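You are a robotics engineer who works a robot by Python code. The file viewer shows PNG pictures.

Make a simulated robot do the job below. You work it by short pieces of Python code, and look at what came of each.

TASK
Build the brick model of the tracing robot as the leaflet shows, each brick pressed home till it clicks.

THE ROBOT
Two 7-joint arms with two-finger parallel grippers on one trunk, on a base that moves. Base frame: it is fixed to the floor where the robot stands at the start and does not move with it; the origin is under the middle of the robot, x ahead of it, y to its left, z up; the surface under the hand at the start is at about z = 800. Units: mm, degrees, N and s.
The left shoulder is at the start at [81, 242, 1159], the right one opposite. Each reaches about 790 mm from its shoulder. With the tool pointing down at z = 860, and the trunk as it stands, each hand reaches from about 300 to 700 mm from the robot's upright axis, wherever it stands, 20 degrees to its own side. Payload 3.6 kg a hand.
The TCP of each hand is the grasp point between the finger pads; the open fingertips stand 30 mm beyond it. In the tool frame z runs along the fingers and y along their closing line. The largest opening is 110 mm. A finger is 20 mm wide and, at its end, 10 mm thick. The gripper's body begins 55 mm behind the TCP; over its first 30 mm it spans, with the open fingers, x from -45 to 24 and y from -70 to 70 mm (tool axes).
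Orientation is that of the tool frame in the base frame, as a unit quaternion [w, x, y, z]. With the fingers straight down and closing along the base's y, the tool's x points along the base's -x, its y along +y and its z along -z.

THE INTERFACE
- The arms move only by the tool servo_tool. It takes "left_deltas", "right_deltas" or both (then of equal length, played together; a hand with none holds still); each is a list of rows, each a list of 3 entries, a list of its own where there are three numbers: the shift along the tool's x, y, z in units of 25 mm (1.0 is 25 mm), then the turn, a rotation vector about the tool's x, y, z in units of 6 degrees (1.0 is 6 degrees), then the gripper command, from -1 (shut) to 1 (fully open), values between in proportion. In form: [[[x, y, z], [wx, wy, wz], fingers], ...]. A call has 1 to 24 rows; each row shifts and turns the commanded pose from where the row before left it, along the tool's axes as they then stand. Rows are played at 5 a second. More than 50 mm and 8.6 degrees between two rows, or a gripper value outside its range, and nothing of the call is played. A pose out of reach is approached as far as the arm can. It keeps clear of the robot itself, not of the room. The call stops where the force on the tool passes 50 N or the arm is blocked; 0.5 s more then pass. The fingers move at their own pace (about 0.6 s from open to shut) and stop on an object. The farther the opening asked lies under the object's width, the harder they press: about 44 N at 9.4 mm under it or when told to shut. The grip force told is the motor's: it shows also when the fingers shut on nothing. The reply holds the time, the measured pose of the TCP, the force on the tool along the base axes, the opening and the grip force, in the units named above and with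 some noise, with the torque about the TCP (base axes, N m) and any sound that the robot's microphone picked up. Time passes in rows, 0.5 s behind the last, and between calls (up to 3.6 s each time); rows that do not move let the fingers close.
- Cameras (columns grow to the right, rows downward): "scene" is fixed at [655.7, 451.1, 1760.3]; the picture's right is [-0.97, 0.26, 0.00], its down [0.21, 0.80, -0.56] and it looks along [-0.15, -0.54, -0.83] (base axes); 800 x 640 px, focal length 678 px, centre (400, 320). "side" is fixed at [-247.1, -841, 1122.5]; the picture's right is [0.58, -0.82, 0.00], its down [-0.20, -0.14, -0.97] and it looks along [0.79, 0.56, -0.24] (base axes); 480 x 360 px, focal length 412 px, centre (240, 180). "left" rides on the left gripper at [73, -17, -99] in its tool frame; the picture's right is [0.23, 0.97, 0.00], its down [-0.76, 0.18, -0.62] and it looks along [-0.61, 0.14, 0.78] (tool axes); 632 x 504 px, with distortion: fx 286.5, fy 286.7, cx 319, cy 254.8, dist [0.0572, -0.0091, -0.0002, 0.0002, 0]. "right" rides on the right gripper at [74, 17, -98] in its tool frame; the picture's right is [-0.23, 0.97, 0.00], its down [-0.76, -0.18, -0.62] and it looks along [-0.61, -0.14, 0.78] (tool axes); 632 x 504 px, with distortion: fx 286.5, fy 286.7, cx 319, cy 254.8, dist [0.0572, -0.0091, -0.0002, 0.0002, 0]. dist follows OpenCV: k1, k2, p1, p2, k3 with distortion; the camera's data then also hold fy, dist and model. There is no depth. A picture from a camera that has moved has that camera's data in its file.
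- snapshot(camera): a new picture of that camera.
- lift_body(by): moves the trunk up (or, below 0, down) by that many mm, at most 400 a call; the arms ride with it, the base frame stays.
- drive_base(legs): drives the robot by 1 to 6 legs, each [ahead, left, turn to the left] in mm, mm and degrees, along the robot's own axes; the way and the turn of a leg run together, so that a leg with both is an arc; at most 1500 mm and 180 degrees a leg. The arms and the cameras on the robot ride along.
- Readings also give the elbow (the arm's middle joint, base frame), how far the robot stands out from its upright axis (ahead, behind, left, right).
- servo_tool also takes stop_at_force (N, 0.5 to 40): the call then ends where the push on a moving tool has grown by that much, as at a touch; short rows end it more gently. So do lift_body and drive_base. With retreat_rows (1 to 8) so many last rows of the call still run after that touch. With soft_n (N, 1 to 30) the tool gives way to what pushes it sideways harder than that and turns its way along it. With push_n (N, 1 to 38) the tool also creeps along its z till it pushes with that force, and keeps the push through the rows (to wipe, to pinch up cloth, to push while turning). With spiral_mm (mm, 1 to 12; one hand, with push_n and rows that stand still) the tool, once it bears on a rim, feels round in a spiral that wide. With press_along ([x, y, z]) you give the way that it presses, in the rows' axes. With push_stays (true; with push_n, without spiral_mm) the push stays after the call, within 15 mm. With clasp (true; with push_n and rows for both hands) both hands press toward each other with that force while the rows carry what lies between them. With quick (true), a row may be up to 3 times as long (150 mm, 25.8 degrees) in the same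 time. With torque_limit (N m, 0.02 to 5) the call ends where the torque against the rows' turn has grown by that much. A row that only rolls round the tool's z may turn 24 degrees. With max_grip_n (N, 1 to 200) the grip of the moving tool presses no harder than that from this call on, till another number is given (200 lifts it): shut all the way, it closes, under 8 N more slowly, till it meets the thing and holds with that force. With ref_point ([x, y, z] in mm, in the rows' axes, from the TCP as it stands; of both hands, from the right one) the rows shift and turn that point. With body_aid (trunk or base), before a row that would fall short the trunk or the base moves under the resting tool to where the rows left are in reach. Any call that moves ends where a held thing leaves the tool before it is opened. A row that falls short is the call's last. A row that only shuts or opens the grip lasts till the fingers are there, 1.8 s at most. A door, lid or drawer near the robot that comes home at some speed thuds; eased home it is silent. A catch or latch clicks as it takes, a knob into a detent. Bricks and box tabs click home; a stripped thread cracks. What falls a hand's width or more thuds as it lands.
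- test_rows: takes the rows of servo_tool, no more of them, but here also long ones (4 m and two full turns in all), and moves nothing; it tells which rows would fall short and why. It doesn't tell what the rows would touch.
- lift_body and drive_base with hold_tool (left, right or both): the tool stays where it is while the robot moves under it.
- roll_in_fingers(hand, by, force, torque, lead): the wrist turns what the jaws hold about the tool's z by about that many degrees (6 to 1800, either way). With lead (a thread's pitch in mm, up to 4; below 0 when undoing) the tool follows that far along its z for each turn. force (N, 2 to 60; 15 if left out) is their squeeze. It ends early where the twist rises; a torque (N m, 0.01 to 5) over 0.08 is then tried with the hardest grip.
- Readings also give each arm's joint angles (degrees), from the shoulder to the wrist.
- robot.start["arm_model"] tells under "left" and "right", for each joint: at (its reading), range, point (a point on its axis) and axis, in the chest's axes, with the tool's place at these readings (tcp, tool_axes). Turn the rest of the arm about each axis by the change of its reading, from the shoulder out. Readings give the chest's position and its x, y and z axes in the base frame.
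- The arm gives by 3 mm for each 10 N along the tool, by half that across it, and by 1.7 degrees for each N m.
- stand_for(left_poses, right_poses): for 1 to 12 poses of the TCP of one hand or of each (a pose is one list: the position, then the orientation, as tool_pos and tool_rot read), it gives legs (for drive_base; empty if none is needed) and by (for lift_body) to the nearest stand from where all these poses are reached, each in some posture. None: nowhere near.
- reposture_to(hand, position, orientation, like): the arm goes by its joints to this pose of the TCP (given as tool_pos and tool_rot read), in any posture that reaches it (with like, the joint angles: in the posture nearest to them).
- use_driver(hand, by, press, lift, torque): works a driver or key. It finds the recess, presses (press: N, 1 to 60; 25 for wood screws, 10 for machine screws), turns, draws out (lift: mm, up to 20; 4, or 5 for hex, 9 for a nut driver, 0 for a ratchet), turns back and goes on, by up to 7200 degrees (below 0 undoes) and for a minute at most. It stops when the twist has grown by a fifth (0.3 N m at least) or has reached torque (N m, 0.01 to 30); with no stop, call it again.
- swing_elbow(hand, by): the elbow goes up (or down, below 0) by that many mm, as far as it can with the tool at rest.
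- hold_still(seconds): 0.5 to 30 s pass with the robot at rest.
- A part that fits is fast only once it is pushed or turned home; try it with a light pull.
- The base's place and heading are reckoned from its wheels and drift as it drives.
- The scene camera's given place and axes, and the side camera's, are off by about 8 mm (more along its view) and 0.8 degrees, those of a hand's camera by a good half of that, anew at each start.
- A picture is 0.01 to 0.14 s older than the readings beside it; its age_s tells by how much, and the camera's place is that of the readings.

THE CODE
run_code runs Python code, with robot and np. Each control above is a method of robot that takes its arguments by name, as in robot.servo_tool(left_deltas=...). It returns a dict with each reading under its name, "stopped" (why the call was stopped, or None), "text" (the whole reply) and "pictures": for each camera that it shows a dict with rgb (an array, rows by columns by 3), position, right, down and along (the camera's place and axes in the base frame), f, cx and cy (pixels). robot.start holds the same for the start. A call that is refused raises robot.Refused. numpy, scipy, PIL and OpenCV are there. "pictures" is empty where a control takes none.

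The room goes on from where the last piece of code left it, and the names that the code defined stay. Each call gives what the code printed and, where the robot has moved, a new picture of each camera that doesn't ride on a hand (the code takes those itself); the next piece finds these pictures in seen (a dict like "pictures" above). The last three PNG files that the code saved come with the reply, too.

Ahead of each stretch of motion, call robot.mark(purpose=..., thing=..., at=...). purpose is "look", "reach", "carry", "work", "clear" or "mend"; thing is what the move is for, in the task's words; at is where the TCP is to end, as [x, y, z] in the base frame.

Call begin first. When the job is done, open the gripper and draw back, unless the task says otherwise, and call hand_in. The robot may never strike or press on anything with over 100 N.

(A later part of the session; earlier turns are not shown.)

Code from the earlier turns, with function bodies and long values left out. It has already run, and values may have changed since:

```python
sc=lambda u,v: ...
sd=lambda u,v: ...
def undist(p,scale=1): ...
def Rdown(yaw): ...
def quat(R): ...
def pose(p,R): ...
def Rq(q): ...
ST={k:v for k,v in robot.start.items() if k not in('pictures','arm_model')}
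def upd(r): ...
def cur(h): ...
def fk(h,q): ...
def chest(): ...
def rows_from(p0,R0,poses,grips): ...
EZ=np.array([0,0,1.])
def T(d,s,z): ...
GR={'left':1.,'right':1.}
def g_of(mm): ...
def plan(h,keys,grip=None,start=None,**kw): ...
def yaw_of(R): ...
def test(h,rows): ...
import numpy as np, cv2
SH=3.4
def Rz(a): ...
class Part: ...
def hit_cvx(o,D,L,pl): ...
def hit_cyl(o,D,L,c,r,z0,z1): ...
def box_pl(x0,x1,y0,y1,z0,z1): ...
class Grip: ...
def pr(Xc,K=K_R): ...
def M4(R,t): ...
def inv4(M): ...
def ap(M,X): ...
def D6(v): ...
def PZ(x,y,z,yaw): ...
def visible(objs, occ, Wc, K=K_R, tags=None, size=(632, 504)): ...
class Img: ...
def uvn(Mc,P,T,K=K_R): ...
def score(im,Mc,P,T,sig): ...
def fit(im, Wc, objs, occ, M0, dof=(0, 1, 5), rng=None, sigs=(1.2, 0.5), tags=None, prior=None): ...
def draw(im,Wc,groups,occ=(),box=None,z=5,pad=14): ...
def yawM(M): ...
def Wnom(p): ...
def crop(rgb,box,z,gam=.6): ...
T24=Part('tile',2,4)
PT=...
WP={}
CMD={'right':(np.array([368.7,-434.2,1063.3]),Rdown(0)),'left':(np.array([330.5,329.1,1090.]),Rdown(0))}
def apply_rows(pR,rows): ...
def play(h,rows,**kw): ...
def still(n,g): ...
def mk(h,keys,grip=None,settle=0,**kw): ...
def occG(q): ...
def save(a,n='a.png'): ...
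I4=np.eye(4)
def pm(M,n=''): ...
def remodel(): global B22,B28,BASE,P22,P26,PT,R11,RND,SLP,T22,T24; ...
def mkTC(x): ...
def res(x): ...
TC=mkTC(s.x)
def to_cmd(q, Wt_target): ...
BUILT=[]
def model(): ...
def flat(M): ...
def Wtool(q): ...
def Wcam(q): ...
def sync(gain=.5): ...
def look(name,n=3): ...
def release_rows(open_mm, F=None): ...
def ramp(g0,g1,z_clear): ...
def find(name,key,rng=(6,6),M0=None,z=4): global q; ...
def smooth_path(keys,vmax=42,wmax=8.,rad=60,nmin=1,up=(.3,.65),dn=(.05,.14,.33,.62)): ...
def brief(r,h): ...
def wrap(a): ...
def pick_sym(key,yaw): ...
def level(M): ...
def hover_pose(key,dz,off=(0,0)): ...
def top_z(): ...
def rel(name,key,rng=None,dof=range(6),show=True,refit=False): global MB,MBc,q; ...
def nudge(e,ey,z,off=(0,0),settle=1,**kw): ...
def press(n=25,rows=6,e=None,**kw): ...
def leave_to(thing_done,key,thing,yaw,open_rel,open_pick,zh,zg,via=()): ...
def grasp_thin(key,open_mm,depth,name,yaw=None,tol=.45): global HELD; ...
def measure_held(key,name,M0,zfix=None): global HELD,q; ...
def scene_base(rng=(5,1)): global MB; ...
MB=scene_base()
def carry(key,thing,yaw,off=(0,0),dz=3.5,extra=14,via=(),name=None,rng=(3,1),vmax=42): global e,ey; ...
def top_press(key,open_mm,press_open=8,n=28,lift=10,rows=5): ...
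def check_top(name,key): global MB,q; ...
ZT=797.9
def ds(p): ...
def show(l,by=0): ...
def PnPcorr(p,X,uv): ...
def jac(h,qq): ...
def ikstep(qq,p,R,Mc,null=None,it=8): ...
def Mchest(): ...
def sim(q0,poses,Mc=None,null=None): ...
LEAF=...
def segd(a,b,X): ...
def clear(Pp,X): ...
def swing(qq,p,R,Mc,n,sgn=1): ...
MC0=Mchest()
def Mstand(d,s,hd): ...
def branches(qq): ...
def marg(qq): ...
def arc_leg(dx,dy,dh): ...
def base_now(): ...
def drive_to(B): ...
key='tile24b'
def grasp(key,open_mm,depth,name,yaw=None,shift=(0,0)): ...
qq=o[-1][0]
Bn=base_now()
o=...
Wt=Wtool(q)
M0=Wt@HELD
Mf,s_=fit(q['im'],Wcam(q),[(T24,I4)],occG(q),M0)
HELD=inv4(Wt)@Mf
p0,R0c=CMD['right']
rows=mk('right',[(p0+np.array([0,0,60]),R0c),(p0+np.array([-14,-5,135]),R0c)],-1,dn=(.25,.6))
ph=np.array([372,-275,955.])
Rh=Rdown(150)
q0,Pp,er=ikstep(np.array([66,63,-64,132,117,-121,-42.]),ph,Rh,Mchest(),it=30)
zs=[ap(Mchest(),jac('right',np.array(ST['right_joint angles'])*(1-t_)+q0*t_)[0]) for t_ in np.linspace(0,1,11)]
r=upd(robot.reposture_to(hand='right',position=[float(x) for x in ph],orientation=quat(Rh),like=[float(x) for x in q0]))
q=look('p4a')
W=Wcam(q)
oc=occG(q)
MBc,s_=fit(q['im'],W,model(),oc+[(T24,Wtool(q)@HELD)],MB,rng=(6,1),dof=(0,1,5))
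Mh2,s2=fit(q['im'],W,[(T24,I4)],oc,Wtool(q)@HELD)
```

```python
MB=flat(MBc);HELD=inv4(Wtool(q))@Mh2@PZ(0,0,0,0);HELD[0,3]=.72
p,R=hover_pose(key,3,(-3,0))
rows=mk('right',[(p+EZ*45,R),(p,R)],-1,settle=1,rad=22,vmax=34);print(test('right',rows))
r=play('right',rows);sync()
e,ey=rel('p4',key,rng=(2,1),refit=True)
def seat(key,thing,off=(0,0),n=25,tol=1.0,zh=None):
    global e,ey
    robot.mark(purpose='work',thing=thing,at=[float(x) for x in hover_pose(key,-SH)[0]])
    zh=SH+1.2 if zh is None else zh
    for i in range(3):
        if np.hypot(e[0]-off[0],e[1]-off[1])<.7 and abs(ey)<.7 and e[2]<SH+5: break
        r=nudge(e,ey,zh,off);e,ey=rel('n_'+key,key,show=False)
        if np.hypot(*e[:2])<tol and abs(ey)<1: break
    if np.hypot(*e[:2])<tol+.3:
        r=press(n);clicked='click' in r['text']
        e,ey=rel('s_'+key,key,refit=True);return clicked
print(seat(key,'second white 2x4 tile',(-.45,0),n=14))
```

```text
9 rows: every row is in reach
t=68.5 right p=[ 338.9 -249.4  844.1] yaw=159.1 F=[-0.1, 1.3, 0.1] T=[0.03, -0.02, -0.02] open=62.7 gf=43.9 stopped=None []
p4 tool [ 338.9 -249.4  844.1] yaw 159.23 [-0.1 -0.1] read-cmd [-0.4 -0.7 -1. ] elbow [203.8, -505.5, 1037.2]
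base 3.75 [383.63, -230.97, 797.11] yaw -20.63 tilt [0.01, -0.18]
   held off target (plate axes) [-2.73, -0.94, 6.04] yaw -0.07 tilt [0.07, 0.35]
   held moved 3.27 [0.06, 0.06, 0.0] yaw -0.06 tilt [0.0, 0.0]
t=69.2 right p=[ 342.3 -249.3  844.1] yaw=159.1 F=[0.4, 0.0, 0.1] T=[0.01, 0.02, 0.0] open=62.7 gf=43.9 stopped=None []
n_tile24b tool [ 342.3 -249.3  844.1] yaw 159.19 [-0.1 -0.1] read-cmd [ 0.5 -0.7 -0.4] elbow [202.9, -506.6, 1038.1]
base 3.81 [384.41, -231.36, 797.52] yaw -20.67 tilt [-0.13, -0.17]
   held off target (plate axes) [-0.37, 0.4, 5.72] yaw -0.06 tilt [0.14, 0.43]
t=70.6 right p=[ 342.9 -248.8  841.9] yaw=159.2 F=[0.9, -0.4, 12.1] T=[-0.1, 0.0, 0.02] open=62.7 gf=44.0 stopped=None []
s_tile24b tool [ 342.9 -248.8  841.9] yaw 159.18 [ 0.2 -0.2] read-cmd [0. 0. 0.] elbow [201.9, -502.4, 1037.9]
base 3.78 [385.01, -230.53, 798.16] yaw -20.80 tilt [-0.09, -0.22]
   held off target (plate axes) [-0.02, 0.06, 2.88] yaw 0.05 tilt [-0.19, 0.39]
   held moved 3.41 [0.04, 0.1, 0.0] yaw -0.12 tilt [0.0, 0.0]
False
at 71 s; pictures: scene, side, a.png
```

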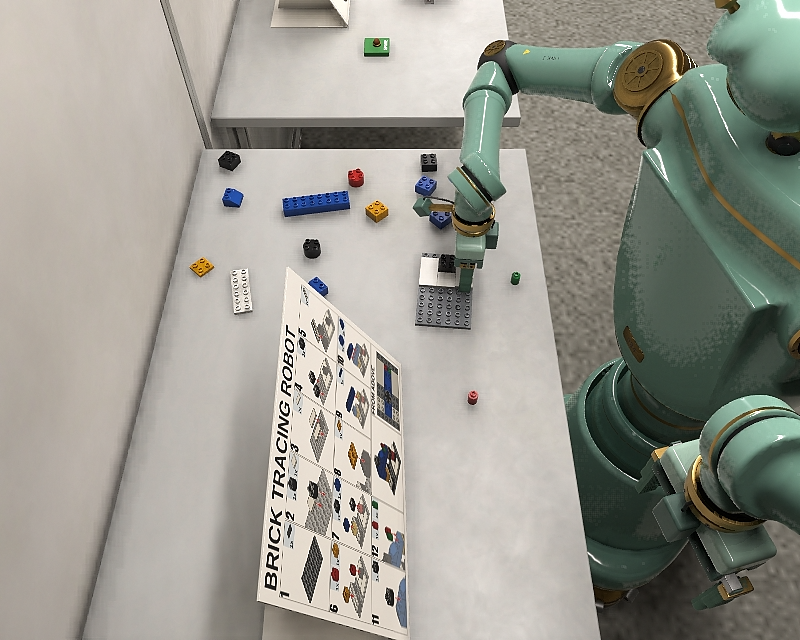

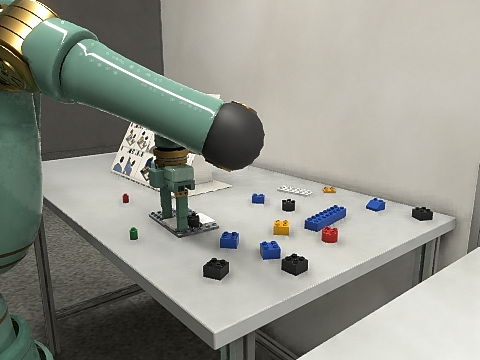

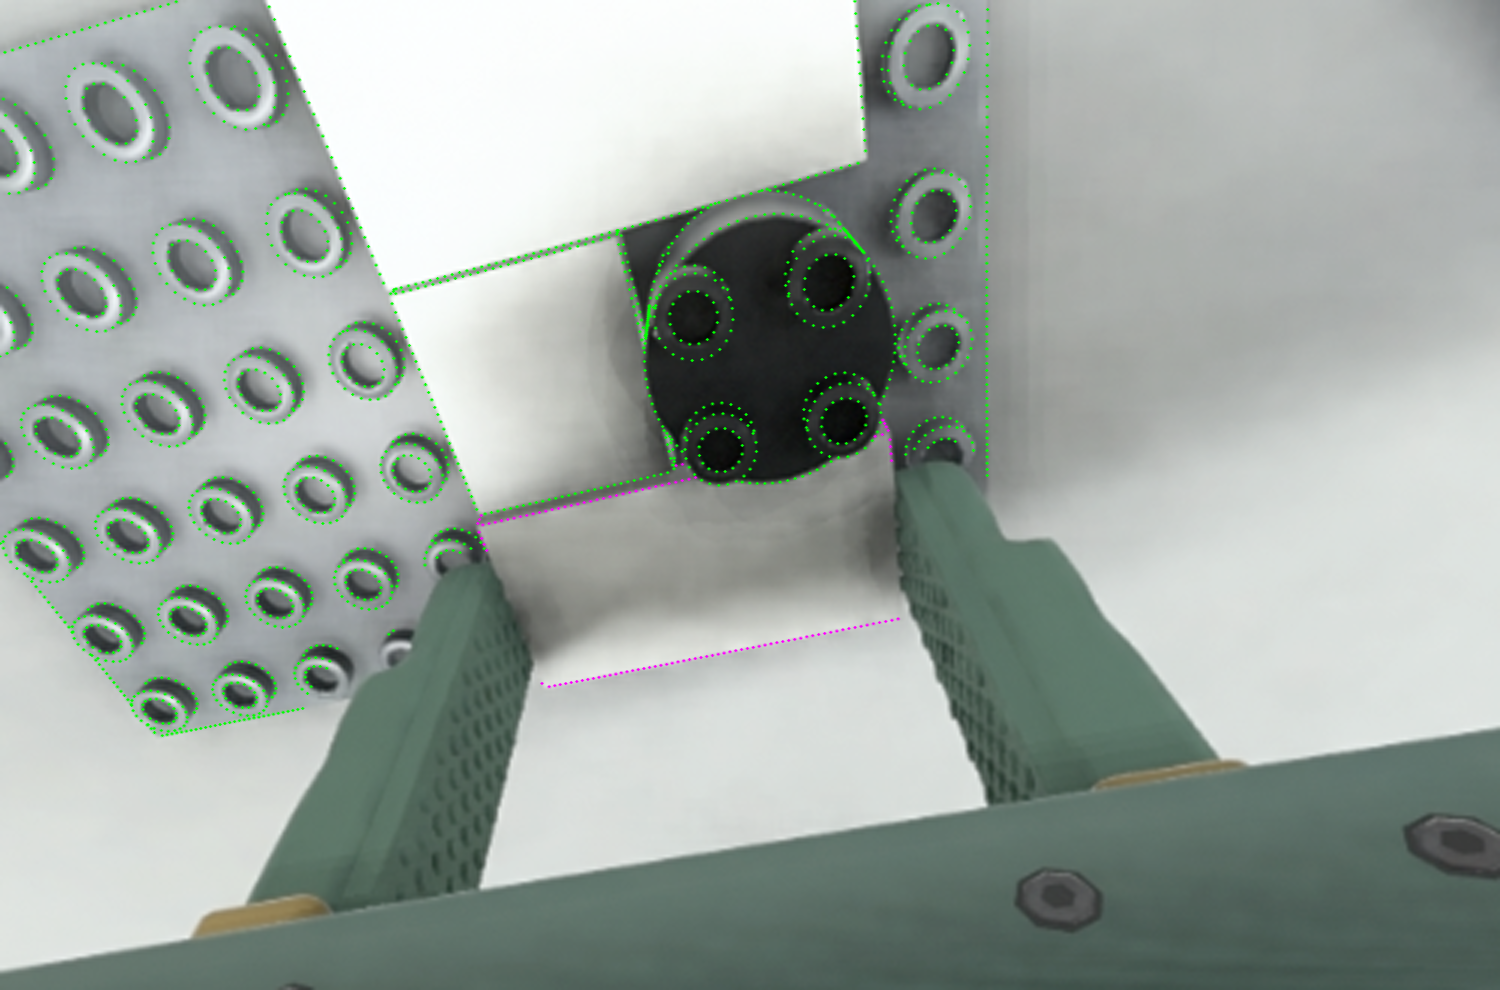

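```python
r=top_press(key,68,20,n=30,lift=10)
check_top('p4d',key)
```

```text
t=72.9 right p=[ 341.9 -249.7  850.3] yaw=159.4 F=[0.6, -0.4, 0.1] T=[0.02, 0.0, -0.02] open=19.7 gf=0.1 stopped=None []
t=74.2 right p=[ 342.6 -249.9  842.3] yaw=159.4 F=[-1.6, -3.5, 29.9] T=[-0.07, 0.03, -0.01] open=19.7 gf=0.0 stopped=None ['heard: click']
p4d tool [ 342.6 -249.9  842.3] yaw 159.36 [ 0.4 -0.2] read-cmd [0. 0. 0.] elbow [203.4, -502.5, 1037.6]
3.768989451924439 [384.54, -232.96, 797.94] yaw -20.42 tilt [-0.11, -0.17]
tool in plate [-33.36, -30.35, 44.49] yaw -0.22 tilt [0.38, -0.28]
part off seat 4.20 [-0.03, 0.09, 0.44] yaw 0.32 tilt [-0.0, -0.0]
at 74 s; pictures: scene, side, a.png
```

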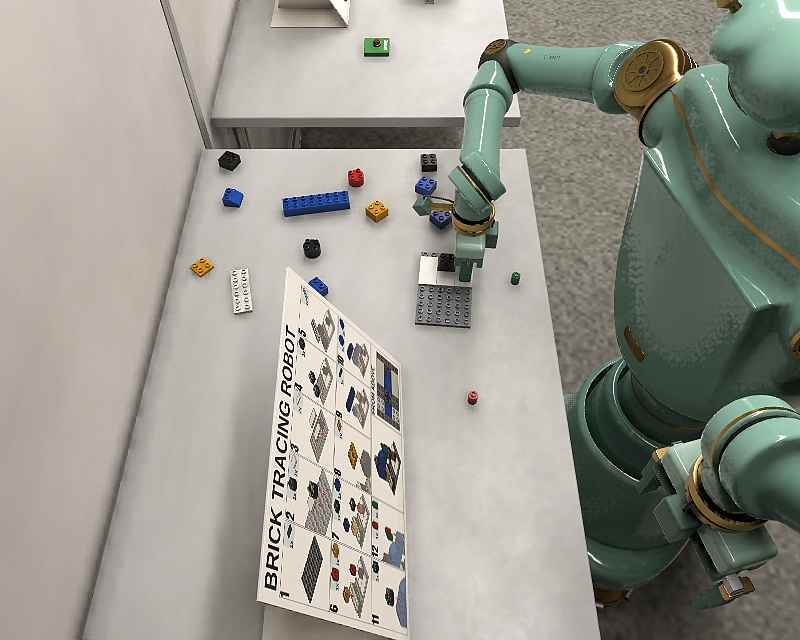

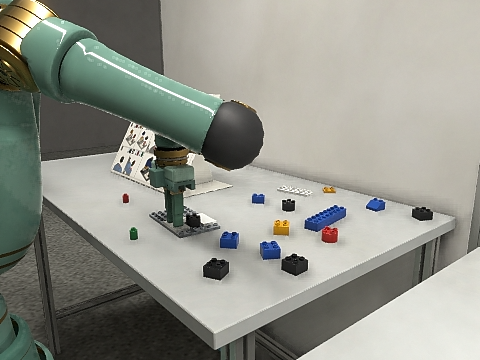

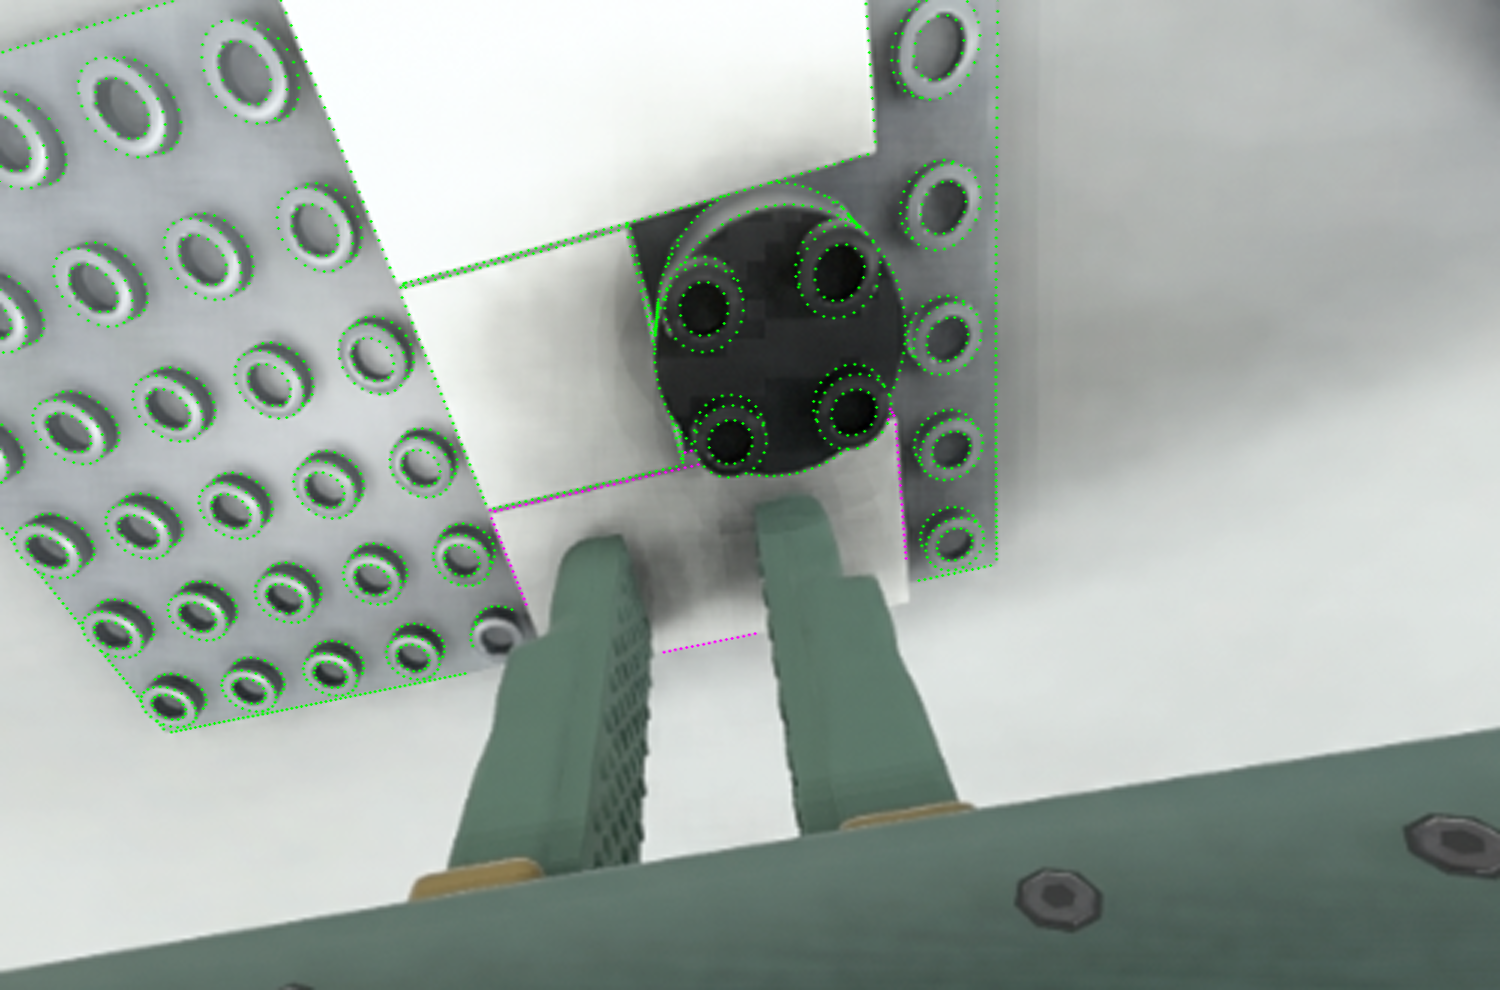

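```python
BUILT.append('tile24b');MB[2,3]=ZT
def go_pick(done,key,thing,yaw,open_rel,open_pick,depth=40,via=(),held=True,hov=28,zc=None):
    p,R=cur('right');up=max(0,ST['right_contact_force'][2])*.3
    if held: rr,st=release_rows(open_rel)
    else: rr=[];CMD['right']=(p-EZ*up,R);st=CMD['right']
    zh=ZT+depth+hov;tgt=np.r_[WP[key][:2,3],zh];Rt=Rdown(yaw)
    if zc is None: zc=max(top_z()+32+20,p[2]+28)
    keys=[(np.r_[p[:2],zc+6],R)]
    pts=[p[:2]]+[np.array(v[:2],float) for v in via]+[tgt[:2]];L=np.r_[0,np.cumsum([np.linalg.norm(b-a) for a,b in zip(pts[:-1],pts[1:])])];y0=yaw_of(R);y0+=360*round((yaw-y0)/360) if abs(yaw-y0)>200 else 0
    for v,l in zip(via,L[1:]): keys.append((np.r_[v[:2],v[2] if len(v)>2 else zc],Rdown(y0+(yaw-y0)*l/L[-1])))
    keys+=[(np.r_[tgt[:2],zh+16 if len(via) else max(zc,zh+10)],Rt),(tgt,Rt)]
    rows=plan('right',keys,ramp(g_of(open_rel),g_of(open_pick),min(zc-14,p[2]+24)),start=st,rad=25)
    rows+=still(1,rows[-1][2]);t=test('right',rr+rows);print(t)
    if 'every row' not in t: return None
    if rr:
        robot.mark(purpose='clear',thing=done,at=[float(x) for x in keys[0][0]]);r=play('right',rr)
    robot.mark(purpose='reach',thing=thing,at=[float(tgt[0]),float(tgt[1]),float(ZT+depth)])
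    r=play('right',rows);sync(.8);return r
key='blkC'
r=go_pick('second white 2x4 tile',key,'black 2x2 brick',100,20,52,via=[(318,-372)],held=False)
M=find('h5',key,M0=WP[key]@PZ(0,0,0,90))
```

```text
15 rows: every row is in reach
t=77.3 right p=[ 236.4 -448.2  864.9] yaw=100.0 F=[0.1, -0.4, -0.2] T=[0.02, -0.01, 0.0] open=51.7 gf=0.2 stopped=None []
h5 tool [ 236.4 -448.2  864.9] yaw 99.96 [-0.1  0.2] read-cmd [ 0.2 -0.2 -0.2] elbow [29.8, -542.2, 1237.5]
blkC 4.07 [233.94, -448.34, 797.9] yaw 100.84 tilt [0.0, 0.0]
  free z 4.07 [233.95, -448.41, 798.09] yaw 100.86 tilt [0.0, 0.0]
at 77 s; pictures: scene, side, a.png
```

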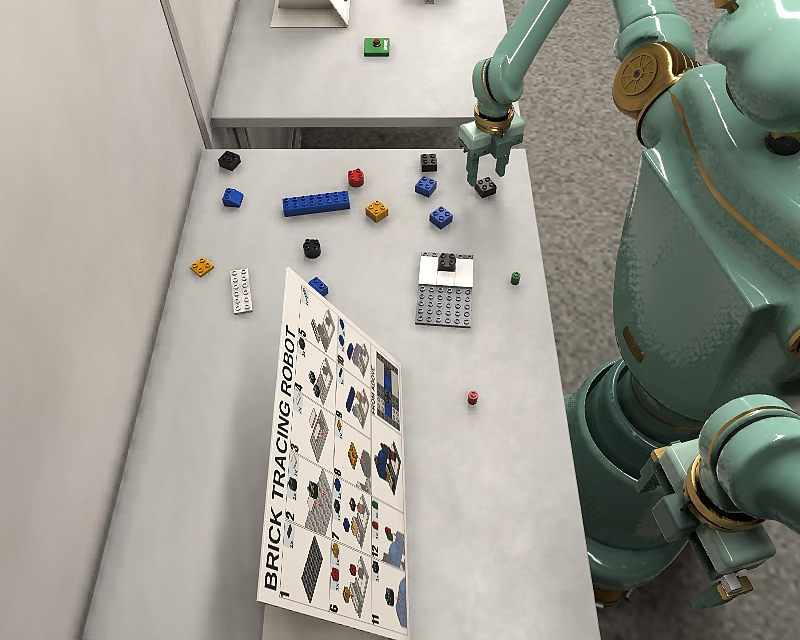

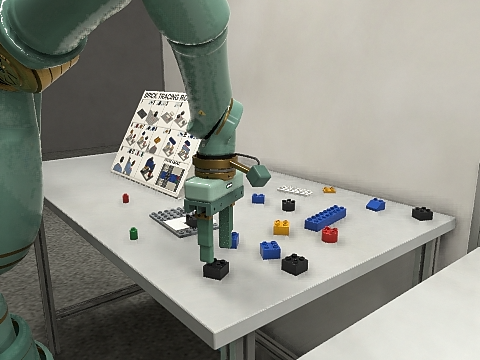

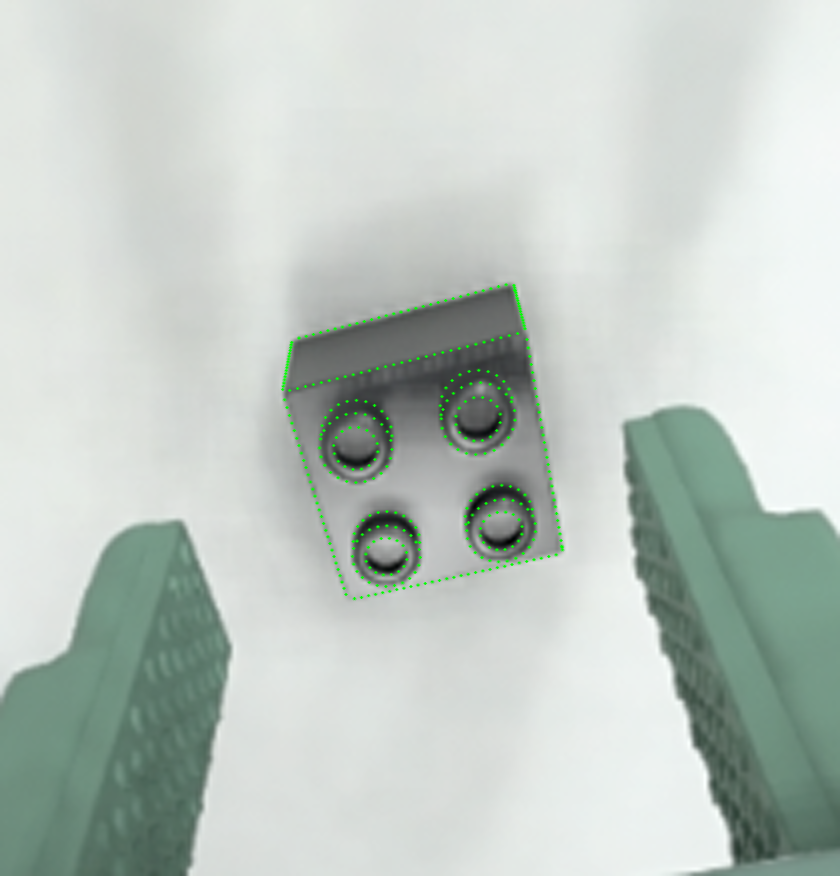

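```python
def carry(key,thing,yaw,off=(0,0),dz=3.,extra=14,via=(),name=None,rng=(3,1),vmax=42,zc=None,lift=True):
    global e,ey
    pick_sym(key,yaw)
    p,R=hover_pose(key,dz,off);p0,R0c=CMD['right']
    if zc is None: zc=max(top_z()+HELD[2,3]+extra,p[2]+14,ZT+24+HELD[2,3]+16)
    pts=[p0[:2]]+[np.array(v[:2],float) for v in via]+[p[:2]];L=np.r_[0,np.cumsum([np.linalg.norm(b-a) for a,b in zip(pts[:-1],pts[1:])])]
    y0=yaw_of(R0c);y1=y0+wrap(yaw_of(R)-y0)
    keys=[(np.r_[p0[:2],min(zc,p0[2]+55) if len(via) else zc],R0c)] if lift else []
    for v,l in zip(via,L[1:]): keys.append((np.r_[v[:2],v[2] if len(v)>2 else zc],Rdown(y0+(y1-y0)*l/L[-1])))
    keys+=[(np.r_[p[:2],zc+6],R),(p,R)]
    rows=mk('right',keys,-1,settle=1,rad=22,vmax=vmax);t=test('right',rows);print(p,round(yaw_of(R),1),t)
    if 'every row' not in t: return None
    robot.mark(purpose='carry',thing=thing,at=[float(x) for x in hover_pose(key,-SH)[0]])
    r=play('right',rows);sync()
    e,ey=rel(name or 'p_'+key,key,rng=rng,refit=True);return r
grasp(key,46,40,'g5')
assert 29<ST['right_opening']<32
r=carry(key,'black 2x2 brick',69,via=[(325,-375),(360,-260)])
```

```text
t=79.2 right p=[ 233.7 -447.5  838.8] yaw=100.9 F=[-0.2, -0.7, -0.7] T=[-0.01, 0.02, 0.02] open=30.5 gf=43.9 stopped=None []
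g5 tool [ 233.7 -447.5  838.8] yaw 100.81 [-0.4 -0.1] read-cmd [-0.2  0.8  0.9] elbow [44.1, -546.3, 1223.0]
HELD z fixed 4.03 [-0.54, -0.19, 40.9] yaw 179.99 tilt [0.07, 0.39]
HELD z free 4.03 [-0.58, -0.19, 40.97] yaw -179.96 tilt [0.07, 0.39]
[ 371.2 -177.4  852.5] 69.6 15 rows: every row is in reach
t=82.4 right p=[ 371.2 -175.2  851.7] yaw=69.6 F=[-0.8, 0.2, -0.4] T=[-0.03, 0.0, -0.04] open=30.5 gf=44.1 stopped=None []
p_blkC tool [ 371.2 -175.2  851.7] yaw 69.62 [-0.7  0.2] read-cmd [ 0.   1.1 -0.4] elbow [269.4, -445.8, 1019.3]
base 3.64 [384.87, -232.09, 798.54] yaw -20.47 tilt [-0.17, 0.12]
   held off target (plate axes) [-0.97, 1.09, 5.95] yaw 0.05 tilt [0.5, -0.13]
   held moved 3.35 [-0.0, -0.11, 0.0] yaw -0.16 tilt [-0.0, -0.0]
at 82 s; pictures: scene, side, a.png
```

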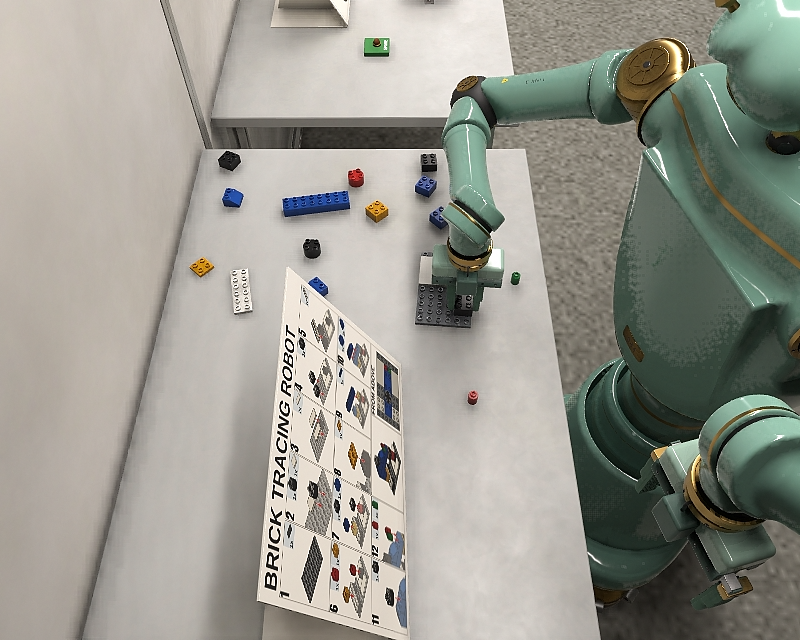

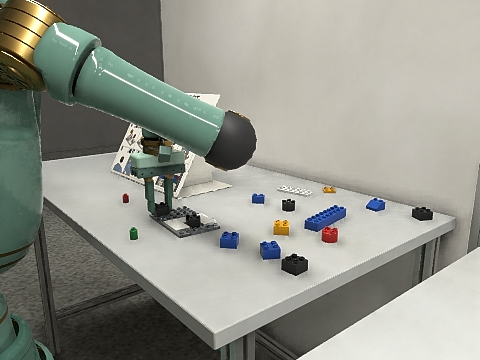

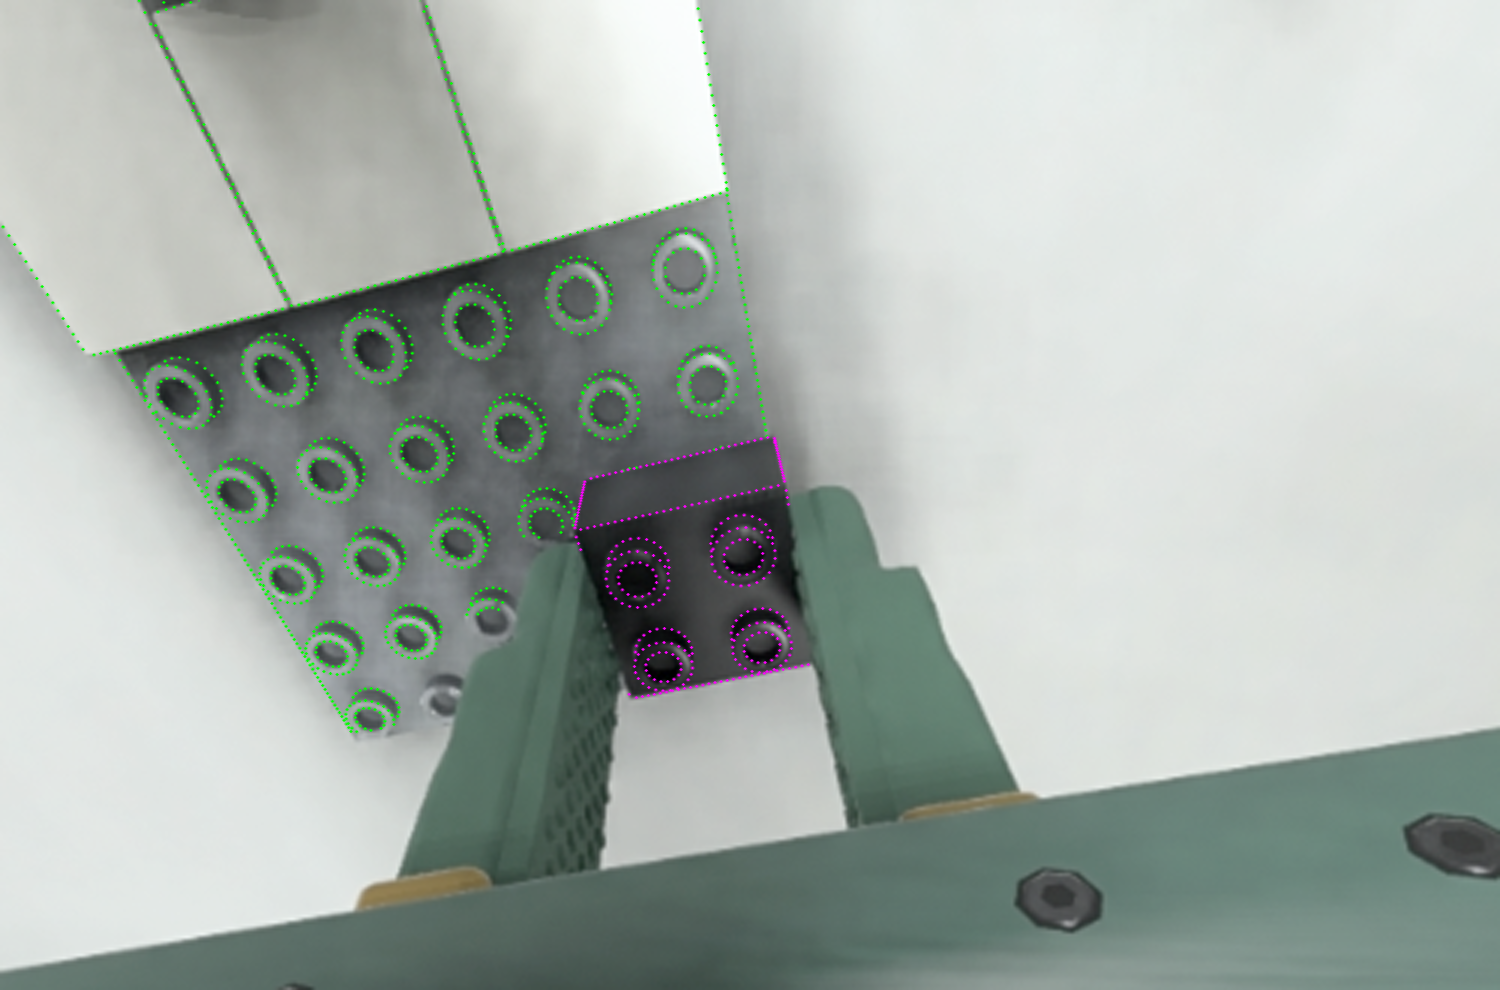

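```python
ok=seat(key,'black 2x2 brick',n=25);print(ok)
```

```text
t=83.1 right p=[ 371.1 -177.5  850.7] yaw=69.6 F=[-0.5, -0.6, 0.1] T=[0.02, -0.03, 0.0] open=30.5 gf=43.9 stopped=None []
n_blkC tool [ 371.1 -177.5  850.7] yaw 69.66 [-0.7  0.3] read-cmd [-0.6  0.1 -0.8] elbow [269.7, -447.4, 1018.0]
base 3.67 [384.35, -232.2, 797.2] yaw -20.43 tilt [-0.16, 0.27]
   held off target (plate axes) [0.19, -0.83, 6.43] yaw 0.05 tilt [0.6, -0.27]
t=84.5 right p=[ 370.9 -178.6  849.3] yaw=69.5 F=[-4.4, -5.3, 24.8] T=[0.02, -0.14, -0.02] open=30.5 gf=44.1 stopped=None []
s_blkC tool [ 370.9 -178.6  849.3] yaw 69.58 [-0.1  0.5] read-cmd [0. 0. 0.] elbow [265.5, -447.2, 1015.6]
base 3.69 [384.94, -233.44, 798.55] yaw -20.59 tilt [-0.32, 0.39]
   held off target (plate axes) [-0.38, -0.77, 3.84] yaw 0.14 tilt [0.33, -0.74]
   held moved 3.28 [0.04, -0.05, 0.0] yaw -0.15 tilt [0.0, -0.0]
False
at 85 s; pictures: scene, side, a.png
```

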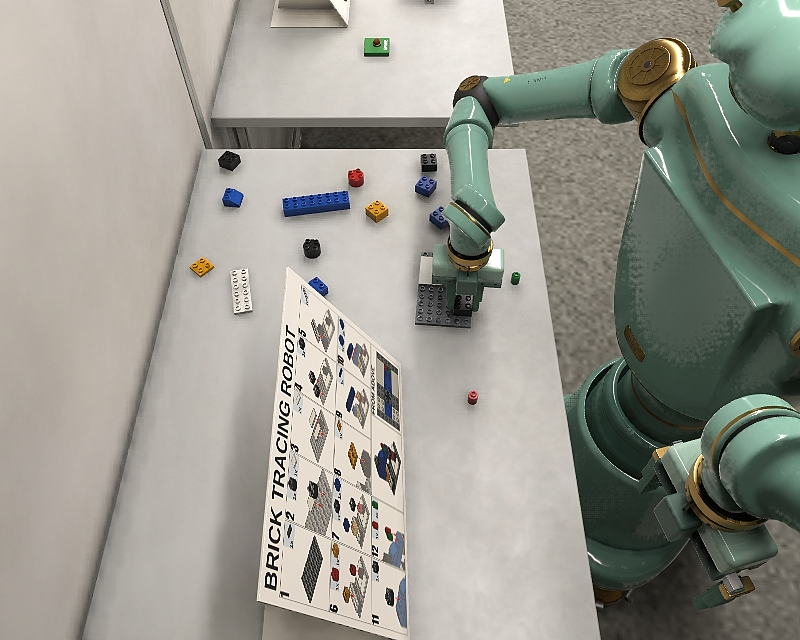

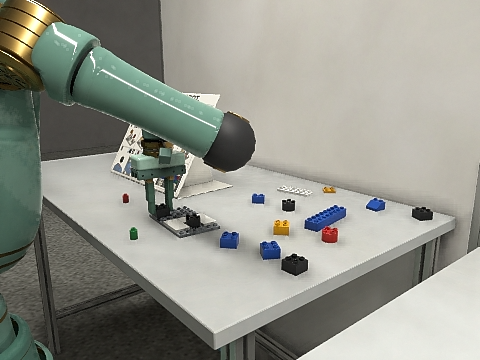

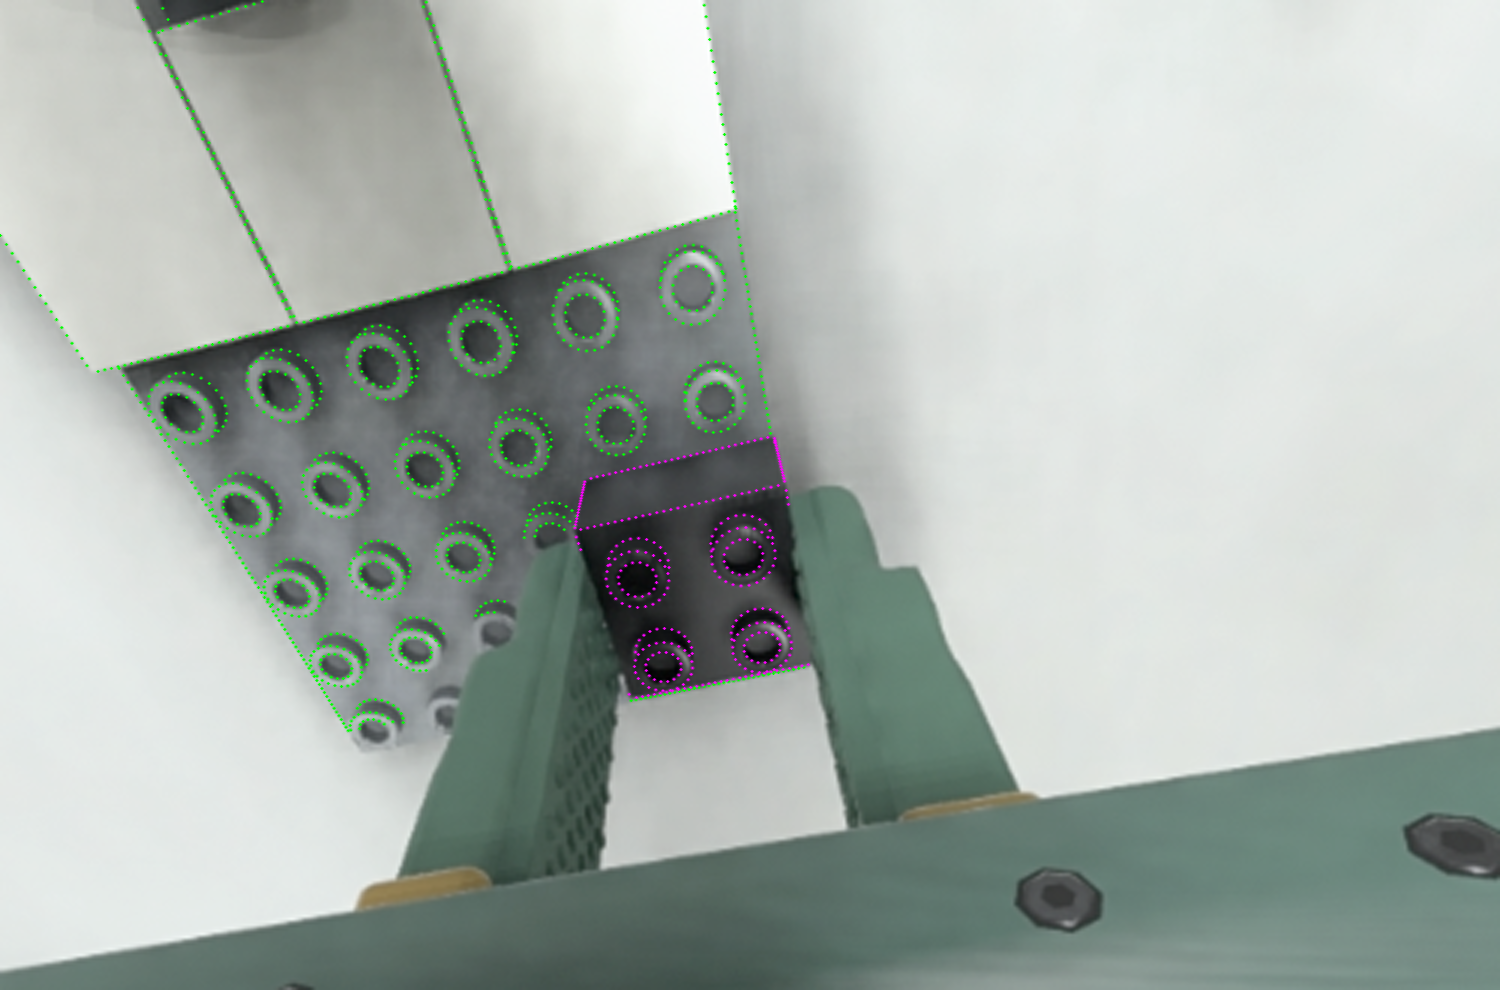

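```python
r=play('right',still(3,-1),push_n=25,spiral_mm=2)
e,ey=rel('s2_'+key,key,refit=True)
```

```text
t=101.1 right p=[ 373.7 -177.5  849.2] yaw=69.4 F=[-0.5, 1.4, 5.8] T=[0.07, -0.06, 0.01] open=30.5 gf=44.1 stopped=None ['the right tool went since the first touch: [2.1, 0.4, 0.1]']
s2_blkC tool [ 373.7 -177.5  849.2] yaw 69.43 [-0.5  0.3] read-cmd [0. 0. 0.] elbow [272.5, -448.7, 1023.1]
base 3.62 [386.46, -231.24, 798.65] yaw -21.42 tilt [-0.13, 0.19]
   held off target (plate axes) [0.33, -1.98, 3.39] yaw 0.81 tilt [0.32, -0.32]
   held moved 3.26 [0.03, -0.04, 0.0] yaw -0.06 tilt [0.0, -0.0]
at 101 s; pictures: scene, side, a.png
```

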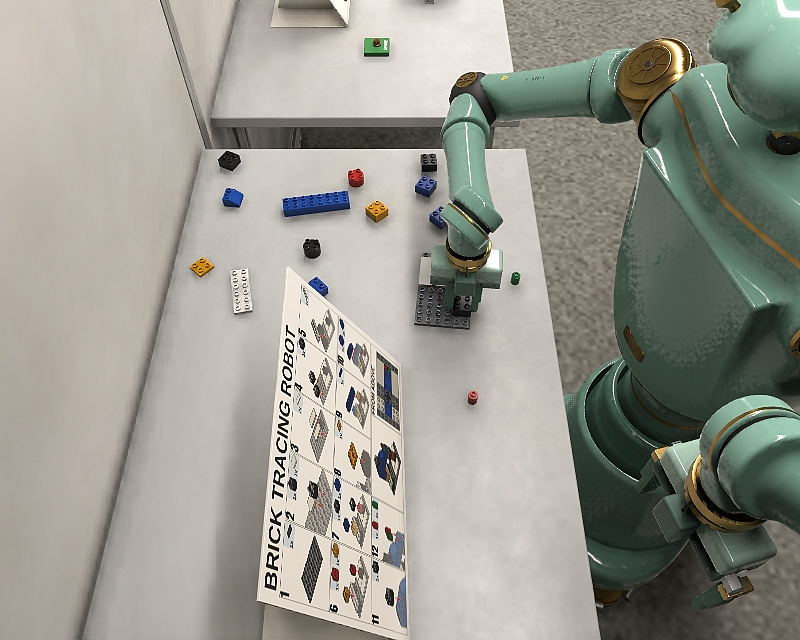

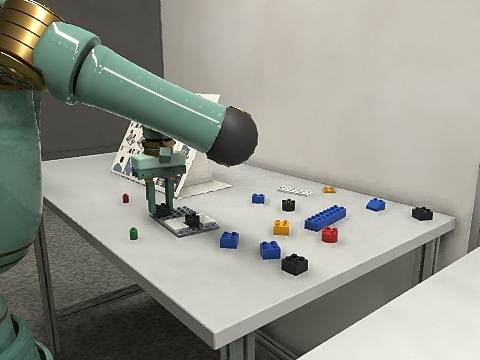

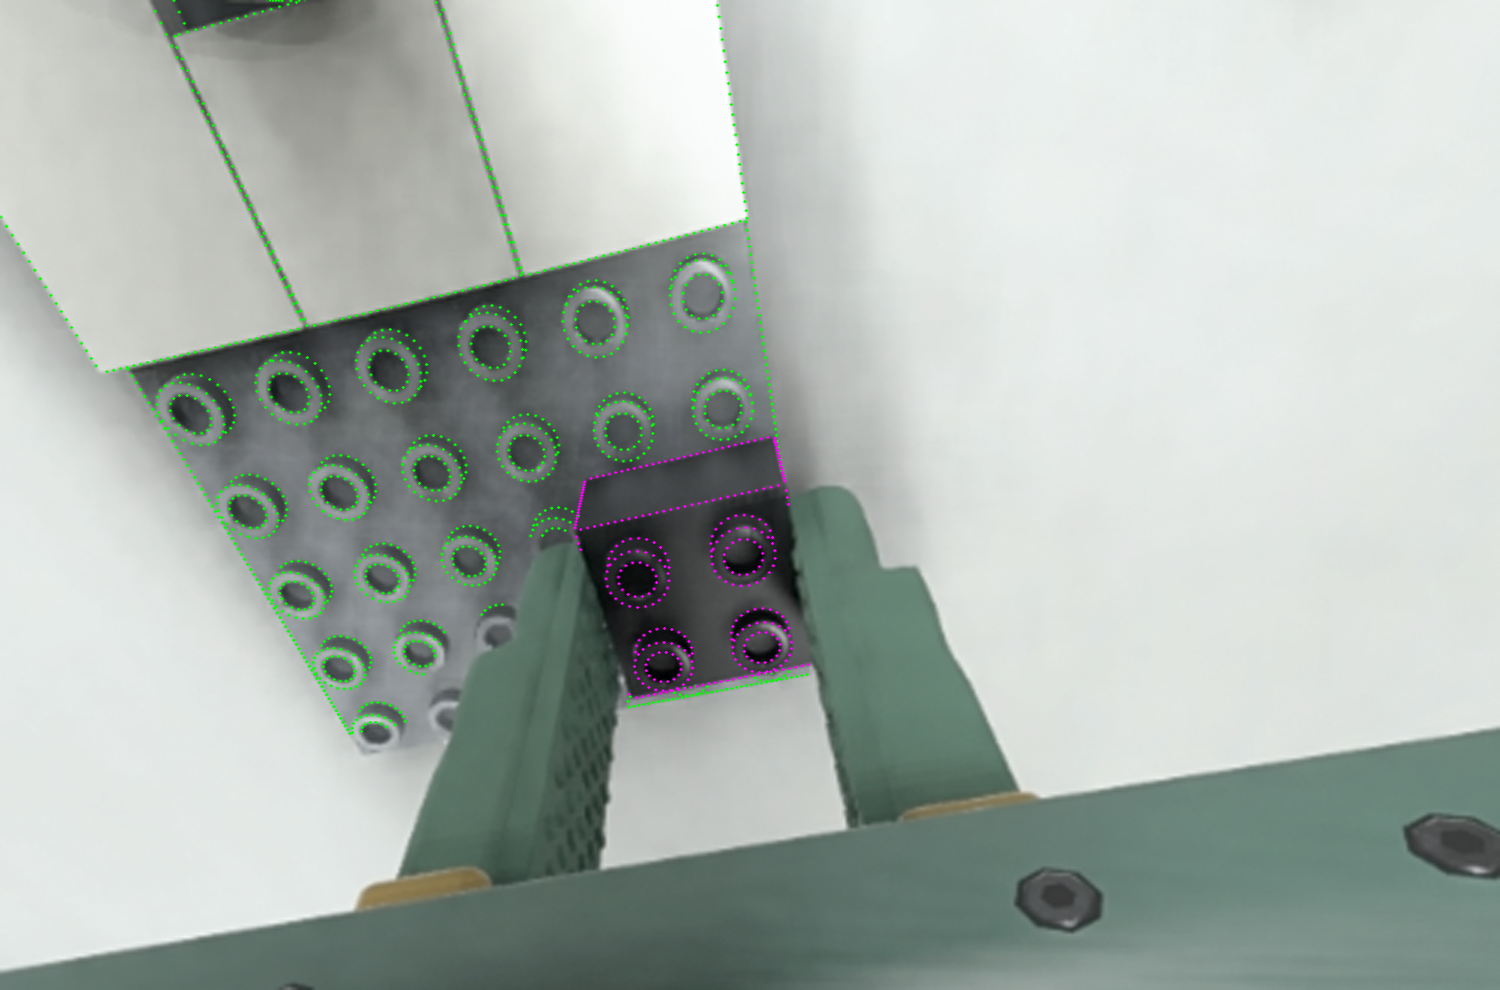

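```python
def set_held_z(z):
    # slide the held part along the camera ray to depth z
    global HELD
    c=TC[:3,3];top=HELD[:3,3]+HELD[:3,2]*PT[key].h*.8;k=(z-HELD[2,3])/(top[2]-c[2]);HELD=HELD.copy();HELD[:3,3]+=(top-c)*k
set_held_z(40.5);pm(HELD)
def nudge(e,ey,z,off=(0,0),settle=1,gain=.85,**kw):
    d=MB[:3,:3]@np.array([(off[0]-e[0])*gain,(off[1]-e[1])*gain,z-e[2]]);p,R=CMD['right']
    Rn=Rz(-ey)@R if abs(ey)>.3 else R
    d=d+(R-Rn)@HELD[:3,3]
    return play('right',mk('right',[(p+d,Rn)],GR['right'],settle=settle,vmax=12,dn=(.1,.3,.6)),**kw)
def seat(key,thing,off=(0,0),n=25,tol=.5,zh=None,rows=6,dof=range(6),ytol=.7):
    global e,ey
    robot.mark(purpose='work',thing=thing,at=[float(x) for x in hover_pose(key,-SH)[0]])
    zh=SH+1.1 if zh is None else zh
    for i in range(4):
        if np.hypot(e[0]-off[0],e[1]-off[1])<tol and abs(ey)<ytol and e[2]<SH+3: break
        r=nudge(e,ey,zh if e[2]>zh+1.2 or e[2]<zh-.6 else e[2],off);e,ey=rel('n_'+key,key,show=False,dof=dof)
    if np.hypot(e[0]-off[0],e[1]-off[1])<tol+.15:
        r=press(n,rows);clicked='click' in r['text']
        e,ey=rel('s_'+key,key,refit=True,dof=dof);return clicked
def unload(extra=1.6):
    p,R=cur('right');up=max(0,ST['right_contact_force'][2])*.3;CMD['right']=(p-EZ*up,R)
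    return play('right',mk('right',[(p+EZ*extra,R)],GR['right'],vmax=14,dn=(.3,)))
robot.mark(purpose='mend',thing='black 2x2 brick',at=[float(x) for x in hover_pose(key,1)[0]])
unload(1.8)
e,ey=rel('u_'+key,key,show=False)
ok=seat(key,'black 2x2 brick',n=25);print(ok)
```

```text
[-0.33, -0.14, 40.5] yaw -179.96 tilt [0.07, 0.39]
t=101.8 right p=[ 374.8 -178.3  849.8] yaw=69.2 F=[-0.1, -0.2, -0.3] T=[0.0, -0.01, 0.01] open=30.5 gf=44.4 stopped=None []
u_blkC tool [ 374.8 -178.3  849.8] yaw 69.25 [-0.7  0.1] read-cmd [ 1.1 -0.8 -1.2] elbow [276.1, -448.5, 1023.3]
base 3.61 [387.11, -230.86, 797.93] yaw -21.46 tilt [-0.13, 0.13]
   held off target (plate axes) [1.02, -3.35, 5.12] yaw 0.67 tilt [0.43, -0.04]
t=102.5 right p=[ 372.6 -175.4  850. ] yaw=68.8 F=[0.5, 0.1, -0.1] T=[-0.01, -0.02, -0.01] open=30.5 gf=44.4 stopped=None []
n_blkC tool [ 372.6 -175.4  850. ] yaw 68.82 [-0.7  0.1] read-cmd [-1.3 -0.9 -1. ] elbow [273.8, -447.0, 1024.6]
base 3.61 [385.28, -231.14, 797.89] yaw -21.41 tilt [0.02, 0.14]
   held off target (plate axes) [-0.47, -0.54, 5.34] yaw 0.19 tilt [0.28, -0.07]
t=103.2 right p=[ 373.6 -174.9  849.9] yaw=68.8 F=[0.5, -0.5, -0.7] T=[0.0, -0.03, -0.02] open=30.5 gf=44.0 stopped=None []
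n_blkC tool [ 373.6 -174.9  849.9] yaw 68.81 [-0.7  0. ] read-cmd [-0.9 -0.6 -1.1] elbow [273.8, -447.0, 1024.6]
base 3.71 [385.77, -230.72, 798.26] yaw -21.41 tilt [-0.12, 0.24]
   held off target (plate axes) [0.03, -0.32, 5.01] yaw 0.18 tilt [0.42, -0.06]
t=104.5 right p=[ 373.6 -174.1  845.2] yaw=68.7 F=[-1.6, -3.0, 26.0] T=[-0.15, 0.03, -0.07] open=30.5 gf=44.2 stopped=None ['heard: click']
s_blkC tool [ 373.6 -174.1  845.2] yaw 68.68 [-0.3 -0.1] read-cmd [0. 0. 0.] elbow [276.4, -445.2, 1019.2]
base 3.63 [385.8, -230.48, 798.84] yaw -21.46 tilt [-0.08, 0.15]
   held off target (plate axes) [0.01, 0.2, -0.37] yaw 0.11 tilt [-0.03, -0.0]
   held moved 3.24 [0.09, -0.04, -0.0] yaw 0.03 tilt [0.0, -0.0]
True
at 105 s; pictures: scene, side, a.png
```

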